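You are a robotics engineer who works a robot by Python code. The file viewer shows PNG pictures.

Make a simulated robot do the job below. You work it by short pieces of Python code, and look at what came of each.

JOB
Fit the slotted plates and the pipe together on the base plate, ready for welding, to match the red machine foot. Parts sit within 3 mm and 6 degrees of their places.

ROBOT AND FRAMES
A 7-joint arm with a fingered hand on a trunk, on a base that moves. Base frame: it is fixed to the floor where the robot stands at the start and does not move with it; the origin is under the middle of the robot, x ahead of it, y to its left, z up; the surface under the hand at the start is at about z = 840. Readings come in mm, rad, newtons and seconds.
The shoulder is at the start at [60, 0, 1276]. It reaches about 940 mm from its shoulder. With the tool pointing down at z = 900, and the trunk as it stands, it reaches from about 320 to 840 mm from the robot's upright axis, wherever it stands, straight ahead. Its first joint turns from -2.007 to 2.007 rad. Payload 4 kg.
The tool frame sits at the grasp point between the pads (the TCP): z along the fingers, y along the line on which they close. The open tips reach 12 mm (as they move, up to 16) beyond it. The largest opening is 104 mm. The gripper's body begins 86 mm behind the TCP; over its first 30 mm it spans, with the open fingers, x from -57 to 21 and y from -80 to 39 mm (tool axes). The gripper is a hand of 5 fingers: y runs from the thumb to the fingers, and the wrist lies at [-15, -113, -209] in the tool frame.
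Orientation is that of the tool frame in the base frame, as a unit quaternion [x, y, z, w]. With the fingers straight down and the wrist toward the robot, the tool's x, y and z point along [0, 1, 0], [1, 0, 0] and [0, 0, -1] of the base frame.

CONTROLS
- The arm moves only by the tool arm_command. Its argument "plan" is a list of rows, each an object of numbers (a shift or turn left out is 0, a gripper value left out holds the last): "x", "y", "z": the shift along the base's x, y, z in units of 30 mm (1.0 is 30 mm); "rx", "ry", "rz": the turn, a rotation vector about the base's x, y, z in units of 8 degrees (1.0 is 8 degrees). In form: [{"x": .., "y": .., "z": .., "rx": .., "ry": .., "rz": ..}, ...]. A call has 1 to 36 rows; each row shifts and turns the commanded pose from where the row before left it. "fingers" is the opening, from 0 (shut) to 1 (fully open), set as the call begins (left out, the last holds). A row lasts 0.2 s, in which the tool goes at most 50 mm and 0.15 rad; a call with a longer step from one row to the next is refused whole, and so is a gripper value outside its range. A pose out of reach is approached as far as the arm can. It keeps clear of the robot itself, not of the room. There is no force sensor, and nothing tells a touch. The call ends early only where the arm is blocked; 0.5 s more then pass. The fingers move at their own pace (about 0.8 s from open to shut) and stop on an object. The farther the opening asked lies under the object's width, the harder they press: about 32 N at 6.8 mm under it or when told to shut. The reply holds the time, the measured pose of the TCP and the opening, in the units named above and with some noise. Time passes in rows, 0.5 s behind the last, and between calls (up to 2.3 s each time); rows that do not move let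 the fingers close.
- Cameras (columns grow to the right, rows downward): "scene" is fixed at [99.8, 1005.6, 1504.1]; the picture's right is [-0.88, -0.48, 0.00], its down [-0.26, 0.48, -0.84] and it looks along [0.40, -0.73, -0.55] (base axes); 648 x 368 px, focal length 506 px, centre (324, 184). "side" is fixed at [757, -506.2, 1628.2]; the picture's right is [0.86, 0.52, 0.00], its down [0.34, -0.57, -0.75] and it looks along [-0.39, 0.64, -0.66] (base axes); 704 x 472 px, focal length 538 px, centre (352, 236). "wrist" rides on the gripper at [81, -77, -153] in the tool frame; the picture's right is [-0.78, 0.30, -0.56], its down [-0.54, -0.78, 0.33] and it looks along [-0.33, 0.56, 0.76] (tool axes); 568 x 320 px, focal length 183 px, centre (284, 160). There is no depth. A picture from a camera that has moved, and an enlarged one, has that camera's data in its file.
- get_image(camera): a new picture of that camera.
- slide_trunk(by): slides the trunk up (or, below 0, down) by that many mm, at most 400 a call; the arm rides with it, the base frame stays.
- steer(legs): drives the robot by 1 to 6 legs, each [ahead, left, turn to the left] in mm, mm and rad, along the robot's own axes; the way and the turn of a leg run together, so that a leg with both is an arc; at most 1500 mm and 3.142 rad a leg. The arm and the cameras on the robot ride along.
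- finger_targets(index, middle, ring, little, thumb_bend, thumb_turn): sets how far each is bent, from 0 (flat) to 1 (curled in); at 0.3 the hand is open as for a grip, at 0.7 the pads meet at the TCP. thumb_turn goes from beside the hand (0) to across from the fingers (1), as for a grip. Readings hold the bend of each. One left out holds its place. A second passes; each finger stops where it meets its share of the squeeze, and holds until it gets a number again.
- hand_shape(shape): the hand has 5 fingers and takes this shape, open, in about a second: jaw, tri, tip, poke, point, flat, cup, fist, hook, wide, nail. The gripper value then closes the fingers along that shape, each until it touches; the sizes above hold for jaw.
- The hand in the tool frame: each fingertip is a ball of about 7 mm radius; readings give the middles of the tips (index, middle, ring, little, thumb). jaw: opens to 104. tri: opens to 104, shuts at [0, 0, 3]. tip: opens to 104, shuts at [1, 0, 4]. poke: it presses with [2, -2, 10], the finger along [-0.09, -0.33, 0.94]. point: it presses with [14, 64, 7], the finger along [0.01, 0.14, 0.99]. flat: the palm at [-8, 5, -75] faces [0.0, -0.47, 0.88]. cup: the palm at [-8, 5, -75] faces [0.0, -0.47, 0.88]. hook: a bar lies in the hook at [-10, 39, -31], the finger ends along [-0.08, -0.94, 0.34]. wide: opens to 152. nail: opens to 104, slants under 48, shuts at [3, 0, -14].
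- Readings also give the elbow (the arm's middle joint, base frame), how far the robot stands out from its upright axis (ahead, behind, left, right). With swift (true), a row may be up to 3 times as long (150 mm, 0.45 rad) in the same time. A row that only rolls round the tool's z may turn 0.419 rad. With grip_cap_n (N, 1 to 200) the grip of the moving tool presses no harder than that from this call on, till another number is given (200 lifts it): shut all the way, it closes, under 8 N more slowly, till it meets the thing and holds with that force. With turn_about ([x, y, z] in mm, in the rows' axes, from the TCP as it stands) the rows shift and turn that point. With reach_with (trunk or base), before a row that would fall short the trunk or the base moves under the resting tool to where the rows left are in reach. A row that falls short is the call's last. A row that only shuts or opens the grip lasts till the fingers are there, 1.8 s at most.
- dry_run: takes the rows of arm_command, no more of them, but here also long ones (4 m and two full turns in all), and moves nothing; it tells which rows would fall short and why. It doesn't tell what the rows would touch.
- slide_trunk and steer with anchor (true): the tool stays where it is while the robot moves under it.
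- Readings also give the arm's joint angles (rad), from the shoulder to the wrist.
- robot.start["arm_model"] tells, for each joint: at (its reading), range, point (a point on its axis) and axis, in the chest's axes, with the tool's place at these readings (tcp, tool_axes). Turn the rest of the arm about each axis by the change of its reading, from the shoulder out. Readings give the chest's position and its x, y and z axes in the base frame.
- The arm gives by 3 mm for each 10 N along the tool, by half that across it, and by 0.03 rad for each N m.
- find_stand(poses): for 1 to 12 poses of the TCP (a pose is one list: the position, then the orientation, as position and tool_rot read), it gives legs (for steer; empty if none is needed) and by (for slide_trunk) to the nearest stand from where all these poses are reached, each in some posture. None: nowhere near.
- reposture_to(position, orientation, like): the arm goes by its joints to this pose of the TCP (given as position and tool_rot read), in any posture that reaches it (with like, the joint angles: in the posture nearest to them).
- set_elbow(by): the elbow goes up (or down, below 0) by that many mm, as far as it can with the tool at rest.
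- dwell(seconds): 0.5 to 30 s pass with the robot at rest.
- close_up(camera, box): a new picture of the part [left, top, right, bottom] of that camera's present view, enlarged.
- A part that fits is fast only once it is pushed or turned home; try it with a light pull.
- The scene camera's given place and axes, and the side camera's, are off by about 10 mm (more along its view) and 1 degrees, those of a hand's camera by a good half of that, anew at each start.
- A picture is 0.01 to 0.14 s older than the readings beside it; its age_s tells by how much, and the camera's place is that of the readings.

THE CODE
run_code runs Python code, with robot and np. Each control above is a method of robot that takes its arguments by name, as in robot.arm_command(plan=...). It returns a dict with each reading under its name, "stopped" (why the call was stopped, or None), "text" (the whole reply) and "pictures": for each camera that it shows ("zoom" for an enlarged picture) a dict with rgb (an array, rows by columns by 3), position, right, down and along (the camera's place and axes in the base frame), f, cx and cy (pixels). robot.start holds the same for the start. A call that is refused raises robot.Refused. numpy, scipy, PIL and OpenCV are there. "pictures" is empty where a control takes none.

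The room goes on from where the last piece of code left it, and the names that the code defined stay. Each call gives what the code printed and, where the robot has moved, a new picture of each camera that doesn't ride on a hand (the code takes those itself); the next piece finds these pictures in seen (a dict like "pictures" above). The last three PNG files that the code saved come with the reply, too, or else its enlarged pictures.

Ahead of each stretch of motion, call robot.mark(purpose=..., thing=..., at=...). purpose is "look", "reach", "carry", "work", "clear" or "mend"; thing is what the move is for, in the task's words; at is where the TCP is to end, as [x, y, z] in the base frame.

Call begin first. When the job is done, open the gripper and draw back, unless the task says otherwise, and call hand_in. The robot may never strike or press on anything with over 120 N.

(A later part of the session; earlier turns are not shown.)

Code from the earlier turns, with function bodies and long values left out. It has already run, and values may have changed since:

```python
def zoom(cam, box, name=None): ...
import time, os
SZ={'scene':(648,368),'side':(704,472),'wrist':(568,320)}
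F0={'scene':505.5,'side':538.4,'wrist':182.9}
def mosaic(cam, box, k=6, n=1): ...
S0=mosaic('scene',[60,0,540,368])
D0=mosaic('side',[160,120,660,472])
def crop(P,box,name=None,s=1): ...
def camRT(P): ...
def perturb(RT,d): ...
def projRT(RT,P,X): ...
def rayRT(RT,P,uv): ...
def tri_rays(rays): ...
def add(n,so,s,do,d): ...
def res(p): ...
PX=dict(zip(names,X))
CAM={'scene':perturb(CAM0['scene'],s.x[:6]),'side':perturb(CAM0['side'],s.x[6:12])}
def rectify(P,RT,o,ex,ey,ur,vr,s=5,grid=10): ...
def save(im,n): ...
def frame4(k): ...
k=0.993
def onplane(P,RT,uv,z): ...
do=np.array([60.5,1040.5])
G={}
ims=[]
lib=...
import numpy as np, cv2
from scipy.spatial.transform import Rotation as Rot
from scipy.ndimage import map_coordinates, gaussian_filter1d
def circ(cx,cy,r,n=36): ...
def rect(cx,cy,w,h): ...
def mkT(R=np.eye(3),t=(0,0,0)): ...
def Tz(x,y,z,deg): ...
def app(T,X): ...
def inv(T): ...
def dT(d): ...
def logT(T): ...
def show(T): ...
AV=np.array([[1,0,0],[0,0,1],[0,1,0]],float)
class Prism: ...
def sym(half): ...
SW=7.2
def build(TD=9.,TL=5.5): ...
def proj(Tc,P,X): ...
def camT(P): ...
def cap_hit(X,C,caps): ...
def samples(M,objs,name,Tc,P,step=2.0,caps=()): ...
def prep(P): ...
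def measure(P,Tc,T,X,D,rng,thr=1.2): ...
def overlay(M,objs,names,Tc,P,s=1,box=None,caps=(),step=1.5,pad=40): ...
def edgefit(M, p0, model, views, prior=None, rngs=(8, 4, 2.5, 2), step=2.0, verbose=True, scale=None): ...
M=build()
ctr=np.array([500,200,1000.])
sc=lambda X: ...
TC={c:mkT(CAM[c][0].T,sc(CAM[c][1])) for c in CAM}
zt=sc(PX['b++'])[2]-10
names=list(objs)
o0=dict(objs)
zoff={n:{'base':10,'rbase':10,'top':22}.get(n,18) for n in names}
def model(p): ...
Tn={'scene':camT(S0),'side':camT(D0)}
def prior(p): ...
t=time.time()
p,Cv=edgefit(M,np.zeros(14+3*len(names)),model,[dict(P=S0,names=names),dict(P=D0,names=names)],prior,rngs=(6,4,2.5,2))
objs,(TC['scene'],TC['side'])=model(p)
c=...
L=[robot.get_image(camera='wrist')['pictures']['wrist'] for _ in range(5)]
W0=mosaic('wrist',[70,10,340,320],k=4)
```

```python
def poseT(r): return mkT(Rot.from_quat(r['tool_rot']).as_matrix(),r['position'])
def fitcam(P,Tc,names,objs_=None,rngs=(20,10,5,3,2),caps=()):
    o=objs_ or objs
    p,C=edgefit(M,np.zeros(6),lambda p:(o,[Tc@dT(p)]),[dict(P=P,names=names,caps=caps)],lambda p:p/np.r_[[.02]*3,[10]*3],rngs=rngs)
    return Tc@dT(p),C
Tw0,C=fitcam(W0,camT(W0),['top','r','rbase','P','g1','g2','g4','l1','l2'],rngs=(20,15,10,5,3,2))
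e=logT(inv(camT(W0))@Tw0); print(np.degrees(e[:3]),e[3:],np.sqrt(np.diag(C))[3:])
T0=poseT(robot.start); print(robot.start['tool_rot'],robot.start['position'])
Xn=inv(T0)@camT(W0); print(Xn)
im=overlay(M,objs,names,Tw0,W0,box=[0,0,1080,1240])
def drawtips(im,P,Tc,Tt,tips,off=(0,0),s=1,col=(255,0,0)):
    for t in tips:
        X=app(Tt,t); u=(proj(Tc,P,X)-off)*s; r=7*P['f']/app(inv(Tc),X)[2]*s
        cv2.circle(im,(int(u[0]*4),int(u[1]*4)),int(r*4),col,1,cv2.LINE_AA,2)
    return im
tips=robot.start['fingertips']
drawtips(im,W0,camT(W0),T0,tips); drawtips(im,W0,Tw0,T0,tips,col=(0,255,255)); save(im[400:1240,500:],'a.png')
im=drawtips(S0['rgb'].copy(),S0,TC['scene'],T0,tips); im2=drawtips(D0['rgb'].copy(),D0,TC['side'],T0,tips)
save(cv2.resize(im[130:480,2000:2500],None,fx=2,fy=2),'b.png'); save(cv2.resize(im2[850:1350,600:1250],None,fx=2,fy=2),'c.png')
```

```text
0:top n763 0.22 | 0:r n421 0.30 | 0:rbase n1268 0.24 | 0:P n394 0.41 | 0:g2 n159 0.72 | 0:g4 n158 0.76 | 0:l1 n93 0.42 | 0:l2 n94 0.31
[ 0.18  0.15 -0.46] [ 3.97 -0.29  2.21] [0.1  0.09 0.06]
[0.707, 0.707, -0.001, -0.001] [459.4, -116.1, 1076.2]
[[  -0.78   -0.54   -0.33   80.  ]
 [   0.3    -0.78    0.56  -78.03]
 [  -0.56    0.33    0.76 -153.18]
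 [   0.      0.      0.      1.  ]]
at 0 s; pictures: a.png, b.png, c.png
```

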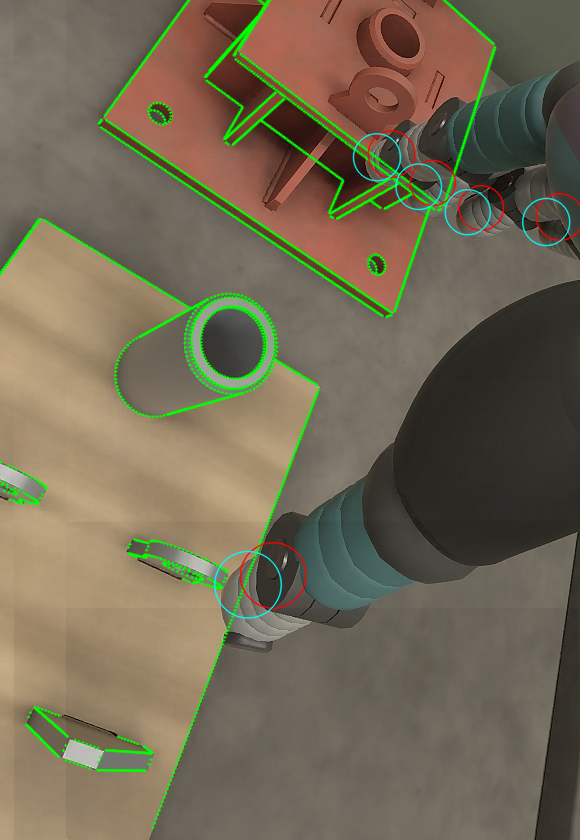

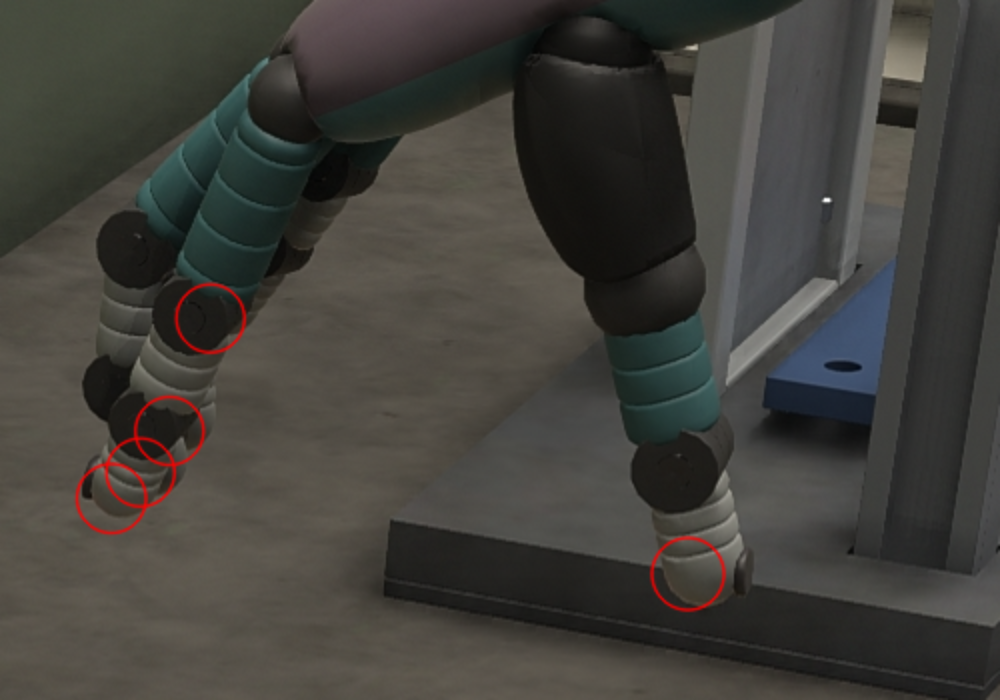

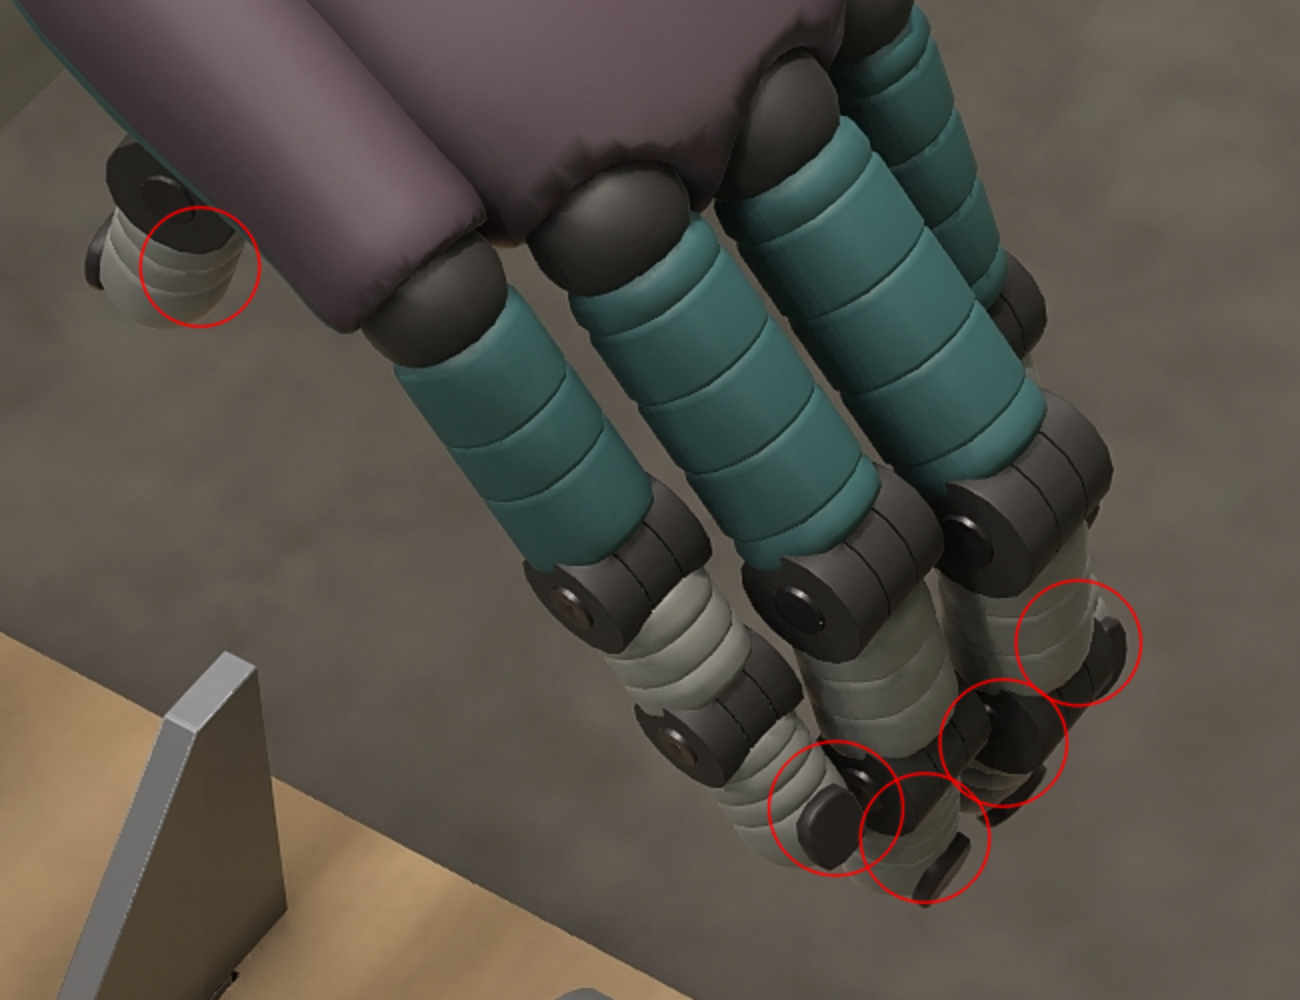

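```python
def ray(Tc,P,uv):
    d=Tc[:3,:3]@np.array([(uv[0]-P['cx'])/P['f'],(uv[1]-P['cy'])/P['f'],1.]); return Tc[:3,3],d/np.linalg.norm(d)
for nm,i,ob in [('thumb',4,[(TC['scene'],S0,(2351,413.5)),(TC['side'],D0,(683,982)),(Tw0,W0,(756,1010))]),('index',0,[(TC['scene'],S0,(2060,372)),(Tw0,W0,(889,563))]),('ring',2,[(TC['side'],D0,(1043,1268)),(Tw0,W0,(980,616))]),('little',3,[(TC['side'],D0,(996,1252)),(Tw0,W0,(1062,634))])]:
    X,e=tri_rays([ray(*o) for o in ob]); print(nm,X,np.round(e,1),'reading-seen',app(T0,tips[i])-X)
am=robot.start['arm_model']
AP=np.array(am['point']);AA=np.array(am['axis']);AA/=np.linalg.norm(AA,axis=1)[:,None];Q0=np.array(am['at']);QR=np.array(am['range'])
U,_,Vt=np.linalg.svd(np.array(am['tool_axes']).T); TT0=mkT(U@Vt,am['tcp'])
def rodr(a,t):
    K=np.array([[0,-a[2],a[1]],[a[2],0,-a[0]],[-a[1],a[0],0]]); return np.eye(3)+np.sin(t)*K+(1-np.cos(t))*K@K
def fk(q,Tch=np.eye(4),full=False):
    T=Tch.copy(); ps=[];ax=[]
    for i in range(7):
        ps.append(T[:3,:3]@AP[i]+T[:3,3]); ax.append(T[:3,:3]@AA[i])
        R=rodr(AA[i],q[i]-Q0[i]); T=T@mkT(R,AP[i]-R@AP[i])
    T=T@TT0
    return (T,np.array(ps),np.array(ax)) if full else T
def ik(Tg,q,Tch,it=60,null=0.05):
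    q=np.array(q,float); mid=QR.mean(1); hw=(QR[:,1]-QR[:,0])/2
    for k_ in range(it):
        T,ps,ax=fk(q,Tch,True)
        e=np.r_[(Tg[:3,3]-T[:3,3])/300,Rot.from_matrix(Tg[:3,:3]@T[:3,:3].T).as_rotvec()]
        J=np.vstack([np.cross(ax,T[:3,3]-ps).T/300,ax.T])
        Ji=J.T@np.linalg.inv(J@J.T+1e-3*np.eye(6)); g=-null*((q-mid)/hw)**3*(k_<it-8)
        dq=Ji@e+(np.eye(7)-Ji@J)@g; m=np.abs(dq).max()
        q=np.clip(q+dq*min(1,.3/max(m,1e-9)),QR[:,0],QR[:,1])
    return q,np.linalg.norm(e[:3])*300+np.linalg.norm(e[3:])*100
RD=np.array([[0,1,0],[1,0,0],[0,0,-1.]])
def toolT(x,y,z,yaw,tilt=0,pitch=0):
    return mkT(Rot.from_euler('z',yaw,degrees=True).as_matrix()@RD@Rot.from_euler('yx',[tilt,pitch],degrees=True).as_matrix(),(x,y,z))
def chest(x,y,h,z=1275): return Tz(x,y,z,h)
print(fk(Q0,chest(1.6,1.8,0))[:3,3])
# table edge
for uv in [(215,185),(410,2),(2,385)]: print(onplane(D0,(TC['side'][:3,:3].T,TC['side'][:3,3]),np.add(uv,(60,1040)),840))
for uv in [(0,318),(347,77),(545,120),(430,366)]:
    print(uv,onplane(robot.start['pictures']['scene'],(TC['scene'][:3,:3].T,TC['scene'][:3,3]),uv,840))
pp=zoom('scene',[420,20,648,368],'a.png')
```

```text
thumb [ 397.71 -119.81 1075.93] [0.9 0.2 1.1] reading-seen [ 2.89  2.71 -1.06]
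index [ 516.79 -113.91 1074.28] [0.1 0.1] reading-seen [ 0.4   3.71 -1.74]
ring [ 516.81 -147.62 1078.81] [0.9 0.9] reading-seen [ 1.68  3.32 -3.07]
little [ 514.03 -162.77 1098.31] [0.2 0.2] reading-seen [ 2.82  4.07 -3.07]
[ 458.3 -116.  1077.7]
[ 200.3  -101.95  840.  ]
[202.35 -11.56 840.  ]
[ 198.34 -190.19  840.  ]
(0, 318) [883.79 765.19 840.  ]
(347, 77) [ 862.59 -495.87  840.  ]
(545, 120) [ 198.14 -466.05  840.  ]
(430, 366) [206.49 502.07 840.  ]
at 0 s; pictures: a.png
```

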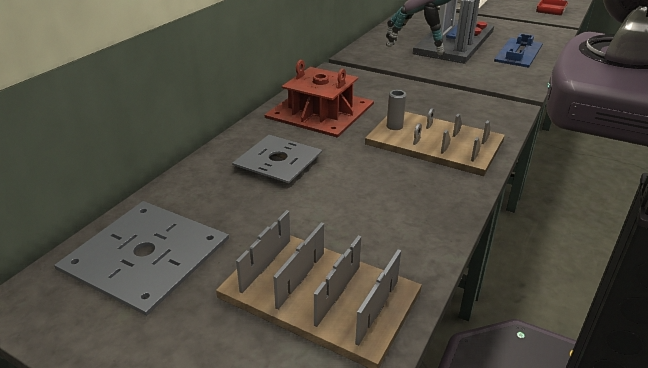

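```python
S1=mosaic('scene',[400,0,648,368],k=3); D1=mosaic('side',[0,0,352,472],k=2)
g=lambda im:np.clip(255*(im/255.)**0.5,0,255).astype(np.uint8)
save(g(S1['rgb']),'a.png'); save(g(D1['rgb']),'b.png')
Wf=mosaic('wrist',[0,0,568,320],k=2); save(g(Wf['rgb']),'c.png')
```

```text
at 0 s; pictures: a.png, b.png, c.png
```

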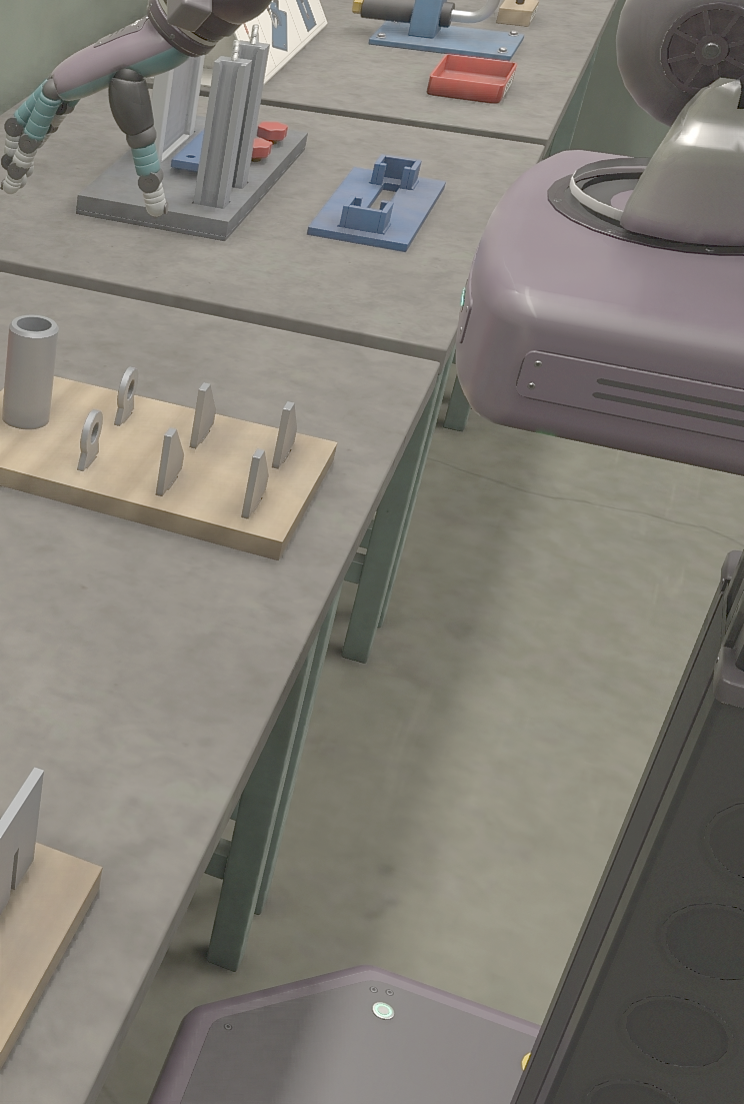

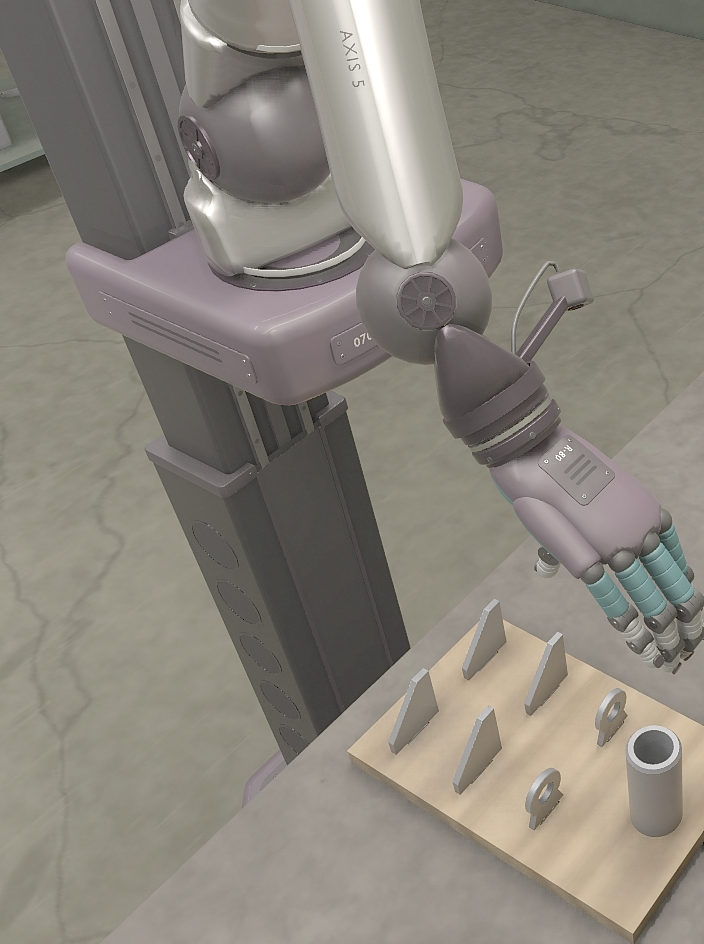

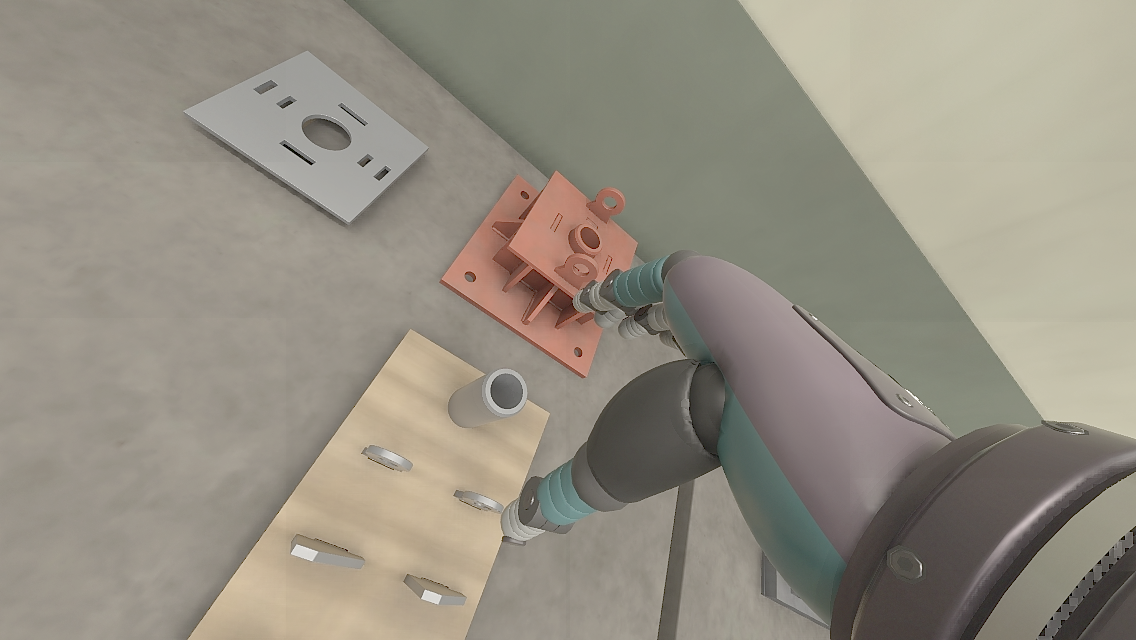

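```python
RT=lambda T:(T[:3,:3].T,T[:3,3])
print('leg',onplane(S1,RT(TC['scene']),(235,970),0),onplane(S1,RT(TC['scene']),(262,912),0))
def onax(P,Tc,uv,ax,val):
    o,d=ray(Tc,P,uv); return o+d*(val-o[ax])/d[ax]
for y in (120,140,160): print(y,'trunk',onax(S1,TC['scene'],(490,425),1,y),onax(S1,TC['scene'],(480,290),1,y),onax(D1,TC['side'],(280,402),1,-y),onax(D1,TC['side'],(275,335),1,-y),onax(D1,TC['side'],(68,255),1,-y))
for y in (80,100): print('col',onax(D1,TC['side'],(228,497),1,-y),onax(S1,TC['scene'],(716,690),1,y))
bx,by=730,514
tasks={'A2':(505,449,912,0),'A1':(364,451,912,0),'B2':(435,450,912,0),'B1':(294,452,912,0),
'Afar':(bx+42,by,905,0),'Anear':(bx-42,by,905,0),'B+':(bx,by+42,905,90),'B-':(bx,by-42,905,90),'B+m':(bx,by+42,905,-90),
'g1':(281,-72,895,0),'g3':(279,-162,895,0),'g2r':(351,-72,895,180),'g2r-':(351,-72,895,-180),'g1r':(281,-72,895,-180),
'G-y':(bx,by-60,890,0),'G+y':(bx,by+60,890,0),'G+x':(bx+60,by,890,90),'G-x':(bx-60,by,890,-90),'G-x2':(bx-60,by,890,90),'G+y2':(bx,by+60,890,180),
'P':(495,-132,930,-30),'Pp':(bx,by,925,20),'top':(675,136,860,0),'topP':(bx,by,925,0),'L+':(bx,by+62,960,90),'L-':(bx,by-62,960,90)}
def ikpath(Tg,q,Tch,n=8):
    T=fk(q,Tch); x,y,z,yaw=Tg[:4]; y0=np.degrees(np.arctan2(T[1,1],T[0,1]))
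    for t in np.linspace(0,1,n+1)[1:]:
        p=T[:3,3]*(1-t)+np.array([x,y,z])*t
        q,e=ik(toolT(*p,y0+(yaw-y0)*t,*[a*t for a in Tg[4:]]),q,Tch,it=20 if t<1 else 60)
    return q,e
for st in [(130,220,0),(150,250,0)]:
    print(st)
    for n,Tg in tasks.items():
        q,e=ikpath(Tg,Q0,chest(*st)); print('  %-6s'%n,q,'err %.1f'%e, fk(q,chest(*st),True)[1][3].round())
```

```text
leg [ 246.17 -410.78    0.  ] [ 241.37 -525.16    0.  ]
120 trunk [ 120.89  120.   1070.01] [ 144.99  120.   1150.49] [ 147.8  -120.   1121.02] [ 167.52 -120.   1189.84] [ -72.17 -120.   1180.58]
140 trunk [ 120.41  140.   1079.75] [ 143.96  140.   1158.43] [ 178.97 -140.   1147.18] [ 197.68 -140.   1212.48] [ -29.75 -140.   1203.69]
160 trunk [ 119.92  160.   1089.5 ] [ 142.94  160.   1166.36] [ 210.13 -160.   1173.35] [ 227.83 -160.   1235.12] [  12.67 -160.   1226.8 ]
col [-51.82 -80.   891.73] [-43.53  80.   906.04]
col [ -14.29 -100.    926.1 ] [-40.46 100.   918.89]
(130, 220, 0)
  A2     [-1.05  1.   -0.24  2.15  0.71 -0.5   0.25] err 0.0 [ 335.  475. 1464.]
  A1     [-1.08  1.02  0.19  2.34  1.07 -0.88  0.17] err 0.0 [ 328.  483. 1459.]
  B2     [-1.06  0.99 -0.04  2.27  0.9  -0.68  0.17] err 0.0 [ 332.  474. 1469.]
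  B1     [-1.15  1.09  0.4   2.36  1.25 -1.06  0.22] err 0.0 [ 316.  503. 1437.]
  Afar   [-0.81  1.3  -0.46  1.24  0.    0.14  0.78] err 0.0 [ 422.  463. 1369.]
  Anear  [-1.01  1.23 -0.53  1.54  0.25  0.    0.67] err 0.0 [ 364.  499. 1393.]
  B+     [-0.59  1.4  -0.44  0.96 -1.76 -0.98  1.19] err 0.0 [ 475.  411. 1335.]
  B-     [-0.47  1.34 -0.43  1.11 -1.77 -1.02  1.01] err 0.0 [ 492.  374. 1356.]
  B+m    [-0.63  1.86 -0.93  0.03  0.44  1.86  2.33] err 117.0 [ 460.  418. 1177.]
  g1     [ 1.06  1.19 -0.58  2.09 -1.37 -1.18  0.07] err 0.0 [ 346.  -65. 1404.]
  g3     [ 1.1   1.24 -0.64  1.81 -1.48 -1.21  0.32] err 0.0 [ 340.  -74. 1390.]
  g2r    [-0.04  1.55 -1.02  1.83 -2.2  -1.   -1.4 ] err 0.0 [ 538.  234. 1284.]
  g2r-   [-0.01  1.5  -0.98  1.83  0.88  0.96  1.78] err 0.0 [ 538.  224. 1299.]
  g1r    [ 0.08  1.48 -0.93  1.98  0.93  0.79  1.61] err 0.0 [ 536.  191. 1307.]
  G-y    [-0.79  1.24 -0.44  1.5   0.08 -0.07  0.66] err 0.0 [ 422.  454. 1390.]
  G+y    [-1.01  1.37 -0.58  1.22  0.2   0.2   0.8 ] err 0.0 [ 372.  510. 1345.]
  G+x    [-0.46  1.58 -0.57  0.63 -1.74 -1.11  1.3 ] err 0.0 [ 502.  375. 1273.]
  G-x    [-1.06  1.62 -0.96  0.81  0.54  1.39  2.11] err 0.0 [ 360.  524. 1257.]
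  G-x2   [-0.54  1.27 -0.3   1.3  -1.73 -0.86  0.92] err 0.0 [ 475.  391. 1379.]
  G+y2   [-0.29  2.15 -0.62  0.03 -2.13 -2.01  1.09] err 399.9 [ 470.  303. 1084.]
  P      [ 0.61  1.02 -0.44  1.95 -0.85 -0.67  0.7 ] err 0.0 [ 433.   48. 1458.]
  Pp     [-0.64  1.13 -0.2   1.46 -0.32 -0.07  0.59] err 0.0 [ 442.  408. 1426.]
  top    [ 0.02  1.2  -0.27  1.79 -0.53 -0.57  0.52] err 0.0 [ 514.  214. 1403.]
  topP   [-0.91  1.21 -0.5   1.42  0.08  0.09  0.75] err 0.0 [ 389.  478. 1399.]
  L+     [-0.63  1.3  -0.47  0.99 -1.8  -1.01  1.28] err 0.0 [ 460.  419. 1368.]
  L-     [-0.46  1.21 -0.44  1.19 -1.83 -1.07  1.03] err 0.0 [ 482.  365. 1399.]
(150, 250, 0)
  A2     [-0.96  0.99 -0.16  2.25  0.64 -0.62  0.28] err 0.0 [ 377.  490. 1466.]
  A1     [-1.05  1.07  0.25  2.43  1.02 -0.99  0.28] err 0.0 [ 360.  516. 1444.]
  B2     [-0.99  1.01  0.03  2.36  0.82 -0.8   0.25] err 0.0 [ 371.  497. 1462.]
  B1     [-1.16  1.16  0.46  2.43  1.22 -1.16  0.34] err 0.0 [ 338.  543. 1415.]
  Afar   [-0.8   1.25 -0.45  1.38  0.03  0.04  0.73] err 0.0 [ 439.  489. 1386.]
  Anear  [-0.98  1.18 -0.5   1.66  0.28 -0.1   0.6 ] err 0.0 [ 388.  519. 1410.]
  B+     [-0.56  1.33 -0.39  1.12 -1.76 -0.95  1.06] err 0.0 [ 497.  429. 1360.]
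  B-     [-0.43  1.28 -0.39  1.24 -1.78 -1.    0.9 ] err 0.0 [ 513.  390. 1375.]
  B+m    [-0.91  1.67 -0.95  0.51  0.48  1.53  2.16] err 0.0 [ 424.  524. 1242.]
  g1     [ 1.11  1.21 -0.62  1.99 -1.44 -1.21  0.13] err 0.0 [ 354.  -44. 1397.]
  g3     [ 1.14  1.27 -0.67  1.7  -1.52 -1.25  0.38] err 0.0 [ 347.  -55. 1377.]
  g2r    [ 0.05  1.57 -1.04  1.8  -2.2  -0.99 -1.47] err 0.0 [ 558.  233. 1276.]
  g2r-   [ 0.09  1.51 -0.98  1.8   0.85  0.93  1.72] err 0.0 [ 557.  220. 1298.]
  g1r    [ 0.2   1.48 -0.94  1.93  0.89  0.75  1.56] err 0.0 [ 551.  182. 1307.]
  G-y    [-0.75  1.2  -0.41  1.62  0.08 -0.17  0.61] err 0.0 [ 446.  472. 1403.]
  G+y    [-1.01  1.32 -0.56  1.37  0.24  0.09  0.73] err 0.0 [ 388.  537. 1363.]
  G+x    [-0.45  1.49 -0.51  0.83 -1.75 -1.09  1.15] err 0.0 [ 522.  403. 1305.]
  G-x    [-1.13  1.58 -0.96  1.02  0.57  1.28  2.04] err 0.0 [ 357.  567. 1272.]
  G-x2   [-0.49  1.22 -0.26  1.42 -1.72 -0.83  0.8 ] err 0.0 [ 499.  403. 1396.]
  G+y2   [-0.31  2.04 -0.67  0.03 -2.11 -2.01  0.86] err 278.8 [ 505.  345. 1116.]
  P      [ 0.69  1.04 -0.46  1.9  -0.95 -0.7   0.74] err 0.0 [ 441.   58. 1453.]
  Pp     [-0.63  1.09 -0.22  1.59 -0.31 -0.16  0.56] err 0.0 [ 459.  432. 1439.]
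  top    [ 0.1   1.19 -0.28  1.82 -0.59 -0.62  0.49] err 0.0 [ 532.  217. 1405.]
  topP   [-0.9   1.16 -0.49  1.56  0.11 -0.01  0.69] err 0.0 [ 408.  501. 1415.]
  L+     [-0.61  1.22 -0.42  1.15 -1.81 -0.98  1.16] err 0.0 [ 479.  437. 1395.]
  L-     [-0.42  1.16 -0.42  1.32 -1.84 -1.06  0.93] err 0.0 [ 501.  380. 1417.]
at 0 s; pictures: none, as the robot has not moved
```

```python
def pl(T): return [float(v) for v in np.r_[T[:3,3],Rot.from_matrix(T[:3,:3]).as_quat()]]
for ks in [['A2','B1','Afar','B+','g1','g3','G+x','G-x','G+y','L+','top','g2r-'],['G+x','B+m','g3']]:
    r=robot.find_stand(poses=[pl(toolT(*tasks[k_])) for k_ in ks]); print(r['text'])
for x in (1000,1050,1100):
    r=robot.find_stand(poses=[pl(toolT(x,250,1000,0))]); print(x,r['text'])
pp=mosaic('scene',[0,300,120,368],k=5); save(g(pp['rgb']),'a.png')
pp=mosaic('side',[380,0,704,200],k=3); save(g(pp['rgb']),'b.png')
```

```text
legs: [[225.0, 150.0, 0.0]]
by: -100.0
legs: [[225.0, 300.0, 0.0]]
by: -100.0
1000 legs: [[225.0, 225.0, 0.0]]
by: 0.0
1050 legs: [[225.0, 150.0, 0.0]]
by: 0.0
1100 legs: None
by: None
at 0 s; pictures: scene, side, a.png, b.png
```

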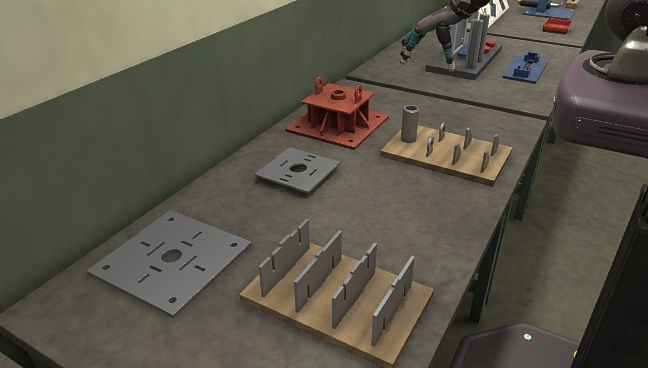

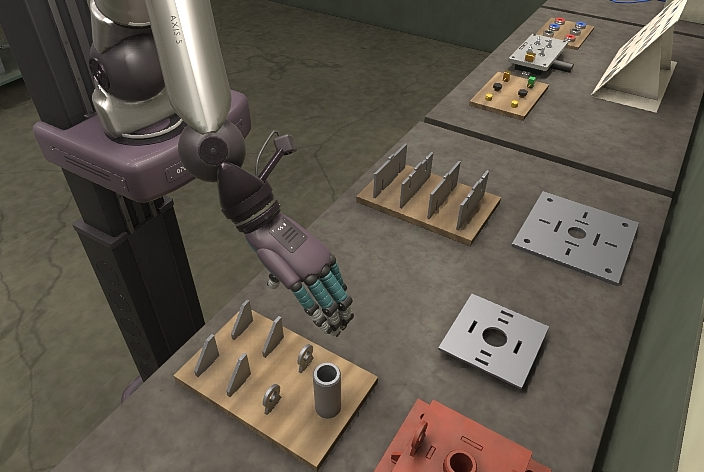

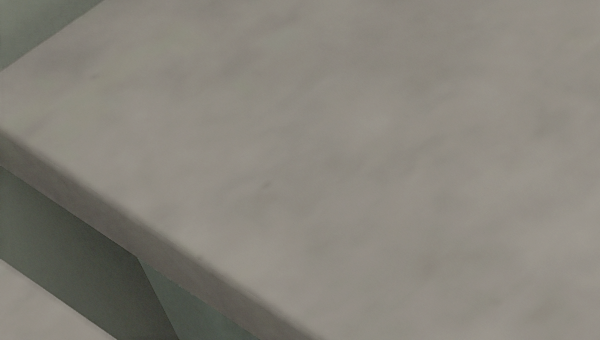

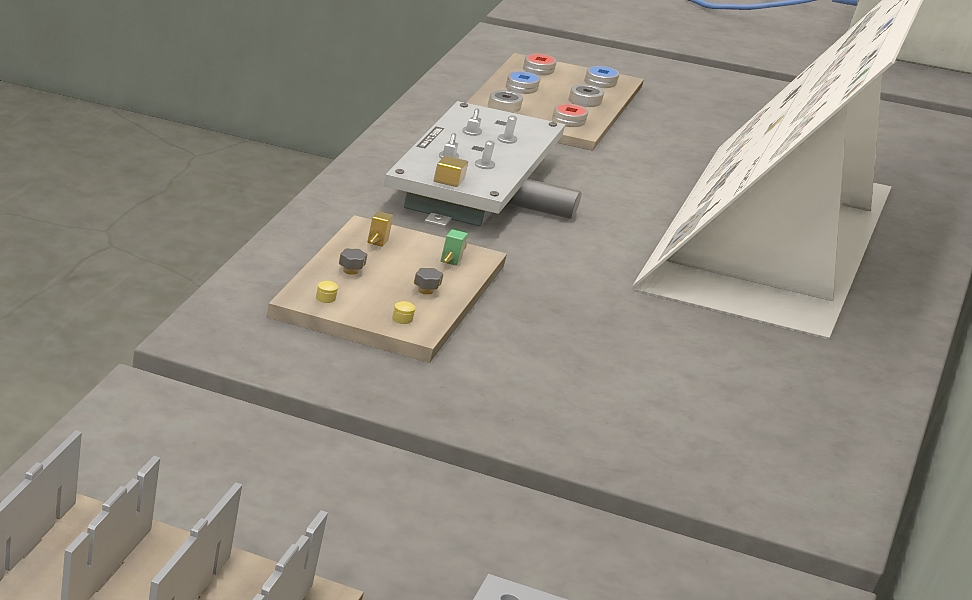

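```python
lib2=r'''
from scipy.interpolate import CubicSpline, PchipInterpolator
from scipy.spatial.transform import Slerp
def rows_from(Ts):
    out=[]
    for a,b in zip(Ts[:-1],Ts[1:]):
        d=(b[:3,3]-a[:3,3])/30; w=np.degrees(Rot.from_matrix(b[:3,:3]@a[:3,:3].T).as_rotvec())/8
        out.append(dict(zip(['x','y','z','rx','ry','rz'],[round(float(v),5) for v in np.r_[d,w]])))
    return out
def path(Ts,v=40,w=0.12,blend=25,ease=3,vend=None):
    # polyline through poses, corners rounded, eased at both ends; v mm/row, w rad/row
    S=[0.];D=[Ts[0]]
    for a,b in zip(Ts[:-1],Ts[1:]):
        rv=Rot.from_matrix(b[:3,:3]@a[:3,:3].T).as_rotvec(); dp=b[:3,3]-a[:3,3]
        L=max(np.linalg.norm(dp),np.linalg.norm(rv)*v/w,1e-3); n=max(2,int(L))
        for t in np.arange(1,n+1)/n:
            D.append(mkT(Rot.from_rotvec(rv*t).as_matrix()@a[:3,:3],a[:3,3]+dp*t)); S.append(S[-1]+L/n)
    S=np.array(S);P=np.array([d[:3,3] for d in D]);Q=Rot.from_matrix([d[:3,:3] for d in D]).as_quat()
    for i in range(1,len(Q)):
        if Q[i]@Q[i-1]<0: Q[i]*=-1
    Y=np.c_[P,Q]; h=min(int(blend),len(Y)-1)
    if h>1 and len(Ts)>2:
        E=np.vstack([2*Y[0]-Y[h:0:-1],Y,2*Y[-1]-Y[-2:-h-2:-1]]); k=np.hanning(2*h+1);k/=k.sum()
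        Y=np.stack([np.convolve(E[:,j],k,'valid') for j in range(7)],1)
    L=S[-1]; n=1
    while True:
        i=np.arange(n)+.5; sp=np.minimum(1,np.minimum(i/ease,(n-i)/ease)+.1)
        if sp.sum()*v>=L: break
        n+=1
    s=np.r_[0,np.cumsum(sp)]/sp.sum()*L
    Z=np.stack([np.interp(s,S,Y[:,j]) for j in range(7)],1)
    return [mkT(Rot.from_quat(z[3:]).as_matrix(),z[:3]) for z in Z]
class St: pass
'''
open('lib2.py','w').write(lib2); exec(lib2)
st=St(); st.log=[]
def upd(r,quiet=False):
    st.r=r; st.T=poseT(r); st.log.append({k_:v for k_,v in r.items() if k_!='pictures'})
    if not quiet:
        print('t=%.1f'%r['t'],'stopped:',r['stopped'],'| TCP',showt(st.T),'| grip',r['grip_width'],'bend',r['bend']); print('   tips',r['fingertips'],'\n   q',r['joint angles'],'trunk',r['trunk travel left (down, up)'],'base',r['robot x, y, heading'])
        if r['stopped']: print(r['text'])
    return r
def showt(T): return show(mkT(T[:3,:3]@RD.T,T[:3,3]))
def dry(Ts,**kw):
    rows=rows_from(path([st.cmd]+list(Ts),**kw)); out=robot.dry_run(plan=rows[:36]); print(len(rows),'rows:',out['text']); return out
def go(Ts,fingers=None,cap=None,hold=0,quiet=False,**kw):
    Ps=path([st.cmd]+list(Ts),**kw); Ps+= [Ps[-1]]*hold; rows=rows_from(Ps); a={}
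    if fingers is not None: a['fingers']=fingers
    if cap is not None: a['grip_cap_n']=cap
    for i in range(0,len(rows),36):
        r=robot.arm_command(plan=rows[i:i+36],**a); a={}
        if r['stopped']:
            upd(r); st.cmd=st.T.copy(); return r
    st.cmd=Ps[-1]; upd(r,quiet); e=logT(inv(st.cmd)@st.T)
    if not quiet: print('   %d rows; measured-commanded'%len(rows),st.T[:3,3]-st.cmd[:3,3],np.degrees(st.cmd[:3,:3]@e[:3]))
    return r
HE=[(T0,Tw0,camT(W0))]
robot.mark(purpose='reach',thing='slotted plate (slots up)',at=[505,449,912])
r=upd(robot.steer(legs=[[160,245,0]]))
r=upd(robot.hand_shape(shape='tri')); print(r['text'])
st.cmd=st.T.copy()
dry([toolT(505,449,985,-.9)])
```

```text
t=2.4 stopped: None | TCP p=[619.90 128.60 1077.90] rx=-0.16 ry=0.16 rz=-0.00 | grip 103.5 bend [0.3, 0.3, 0.3, 0.3, 0.3, 0.97]
   tips [[5.9, 57.8, 3.5], [-10.6, 58.2, 3.4], [-28.2, 59.1, 0.3], [-42.6, 57.4, -19.2], [-1.0, -58.8, 1.5]] 
   q [0.182, 0.443, -0.283, 2.211, -1.269, -0.375, 0.96] trunk [-856.0, 134.0] base [159.1, 245.9, 0.001]
t=3.3 stopped: None | TCP p=[619.50 128.60 1078.00] rx=0.00 ry=0.16 rz=0.00 | grip 102.0 bend [0.31, 0.3, 0.92, 0.92, 0.3, 0.97]
   tips [[9.2, 57.6, 3.4], [-9.7, 58.6, 4.1], [-25.4, -6.9, -49.6], [-36.8, -8.6, -55.8], [-1.0, -58.8, 1.5]] 
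   q [0.183, 0.443, -0.283, 2.211, -1.269, -0.375, 0.96] trunk [-856.0, 134.0] base [159.2, 246.1, 0.001]
t: 3.3
position: [619.5, 128.6, 1078.0]
tool_rot: [0.707, 0.707, -0.001, -0.001]
grip_width: 102.0
shape: tri
bend: [0.31, 0.3, 0.92, 0.92, 0.3, 0.97]
fingertips: [[9.2, 57.6, 3.4], [-9.7, 58.6, 4.1], [-25.4, -6.9, -49.6], [-36.8, -8.6, -55.8], [-1.0, -58.8, 1.5]]
joint angles: [0.183, 0.443, -0.283, 2.211, -1.269, -0.375, 0.96]
elbow: [368.4, 222.2, 1592.1]
trunk travel left (down, up): [-856.0, 134.0]
robot x, y, heading: [159.2, 246.1, 0.001]
stands out: [535.0, 276.0, 276.0, 276.0]
chest position: [161.0, 245.3, 1276.1]
chest axes: [[1.0, 0.0, -0.0011], [0.0, 1.0, -0.0003], [0.0011, 0.0003, 1.0]]
12 rows: every row is in reach
fingertips at the last pose, as now bent (base frame): [[562.0, 457.0, 982.0], [563.0, 439.0, 981.0], [495.0, 424.0, 1035.0], [494.0, 413.0, 1041.0], [445.0, 450.0, 983.0]]
at 3 s; pictures: scene, side
```

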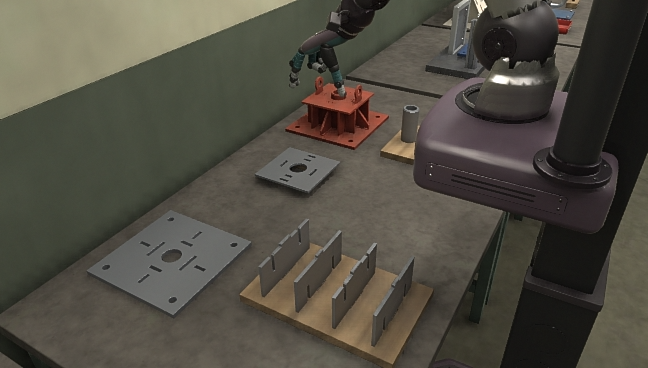

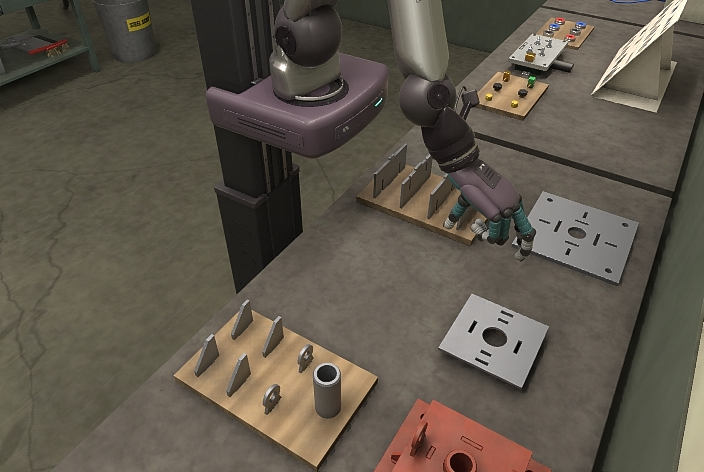

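```python
off=np.array([2,3.3,-1.8]); T0v=T0.copy(); T0v[:3,3]-=off
for n,uv,x in [('iMCP',(283,97),16),('iPIP',(185,318),18),('iDIP',(140,422),15),('itip',(120,485),6),('tB',(590,50),6),('tMCP',(645,290),4),('tIP',(677,468),8),('ttip',(702,567),-1),('mPIP',(132,248),-3),('mDIP',(108,385),-4)]:
    X=onax(S0,TC['scene'],np.array(uv)/2+(2000,130),1,T0v[1,3]+x); print(n,app(inv(T0v),X))
def hand_caps(Tt,r=None):
    r=r or st.r; tp=np.array(r['fingertips']); out=[]
    def chain(pts,rs,n=4):
        for (a,ra),(b,rb) in zip(list(zip(pts,rs))[:-1],list(zip(pts,rs))[1:]):
            for t in np.linspace(0,1,n+1): out.append((np.array(a)*(1-t)+np.array(b)*t,ra*(1-t)+rb*t))
    for i,(mcp,L) in enumerate([((12,29,-72),(43,25,17)),((-8,31,-73),(46,27,18)),((-27,28,-73),(43,25,17)),((-45,22,-76),(35,19,15))]):
        mcp=np.array(mcp,float); d=tp[i]-mcp; D=np.hypot(d[1],d[2])
        ph=np.linspace(0,1.9,60); z=L[0]+L[1]*np.exp(1j*ph)+L[2]*np.exp(1j*ph*1.7); j=np.argmin(np.abs(np.abs(z)-D))
        rot=(d[2]-1j*d[1])/z[j]; js=np.array([L[0],L[0]+L[1]*np.exp(1j*ph[j])])*rot
        P=[mcp]+[mcp+[d[0]*f,-c.imag,c.real] for c,f in zip(js,(.5,.8))]+[tp[i]]
        chain(P,[11,10.5,9,8.5])
    tb=np.array([2,-42,-96.]); d=tp[4]-tb; L=(48,34,21); D=np.hypot(d[1],d[2]); ph=np.linspace(0,1.5,60); z=L[0]+L[1]*np.exp(-1j*ph)+L[2]*np.exp(-2j*ph); j=np.argmin(np.abs(np.abs(z)-D)); rot=(d[2]-1j*d[1])/z[j]
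    js=np.array([L[0],L[0]+L[1]*np.exp(-1j*ph[j])])*rot
    chain([tb]+[tb+[d[0]*f,-c.imag,c.real] for c,f in zip(js,(.5,.8))]+[tp[4]],[17,14,10.5,9.5])
    for x in (6,-10,-26,-42): chain([(x,22,-80),(x*.8-2,-50,-118)],[16,20],5)
    chain([(-15,-62,-138),(-15,-113,-209)],[42,46],3)
    return [(app(Tt,c),rr) for c,rr in out]
def drawcaps(im,P,Tc,caps,off=(0,0),s=1,col=(255,0,0)):
    for X,rr in caps:
        z=app(inv(Tc),X)[2]
        if z<rr: continue
        u=(proj(Tc,P,X)-off)*s
        if np.abs(u).max()<1e4: cv2.circle(im,(int(u[0]*4),int(u[1]*4)),int(rr*P['f']/z*s*4),col,1,cv2.LINE_AA,2)
    return im
Xhe=inv(T0v)@Tw0
W1=mosaic('wrist',[0,0,426,320],k=3)
Tv=st.T.copy(); Tv[:3,3]-=off
print('cam in tool',(inv(st.T)@camT(W1))[:3,3])
caps=hand_caps(Tv)
Tw1,C=fitcam(W1,Tv@Xhe,['top','r','base','P','R'],rngs=(12,8,5,3,2),caps=caps); print(np.sqrt(np.diag(C))[3:],logT(inv(Tv@Xhe)@Tw1)*np.r_[[57.3]*3,[1]*3])
save(drawcaps(overlay(M,objs,names,Tw1,W1,box=[0,0,1278,960],caps=caps),W1,Tw1,caps),'a.png')
def around(cam,Tc,X,k=6,pad=8):
    W,H=SZ[cam]; uv=proj(Tc,dict(f=F0[cam],cx=W/2,cy=H/2),np.array(X)); lo=np.floor(uv.min(0)-pad); hi=np.ceil(uv.max(0)+pad)
    lo=np.clip(lo,0,[W-20,H-20]); hi=np.clip(hi,lo+20,[W,H]); return mosaic(cam,[int(lo[0]),int(lo[1]),int(hi[0]),int(hi[1])],k)
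pp=around('scene',TC['scene'],[c for c,_ in caps[:-4]],pad=14); save(np.hstack([pp['rgb'],drawcaps(pp['rgb'].copy(),pp,TC['scene'],caps)]),'b.png')
pp=around('side',TC['side'],[c for c,_ in caps[:-4]],pad=14); save(np.hstack([pp['rgb'],drawcaps(pp['rgb'].copy(),pp,TC['side'],caps)]),'c.png')
```

```text
iMCP [ 16.    28.61 -81.14]
iPIP [ 18.    43.96 -36.56]
iDIP [ 15.    52.7  -13.36]
itip [ 6.   59.25  3.52]
tB [  6.   -26.89 -94.59]
tMCP [  4.   -42.22 -50.78]
tIP [  8.   -53.73 -19.05]
ttip [ -1.   -58.61   2.85]
mPIP [ -3.    63.81 -41.56]
mDIP [ -4.    67.12 -12.84]
cam in tool [  80.2   -77.33 -151.68]
0:top n692 0.17 | 0:r n224 0.21 | 0:base n701 0.21 | 0:R n71 0.26
[0.25 0.21 0.19] [ 0.03  0.16  0.   -3.92 -0.06 -0.19]
at 3 s; pictures: a.png, b.png, c.png
```

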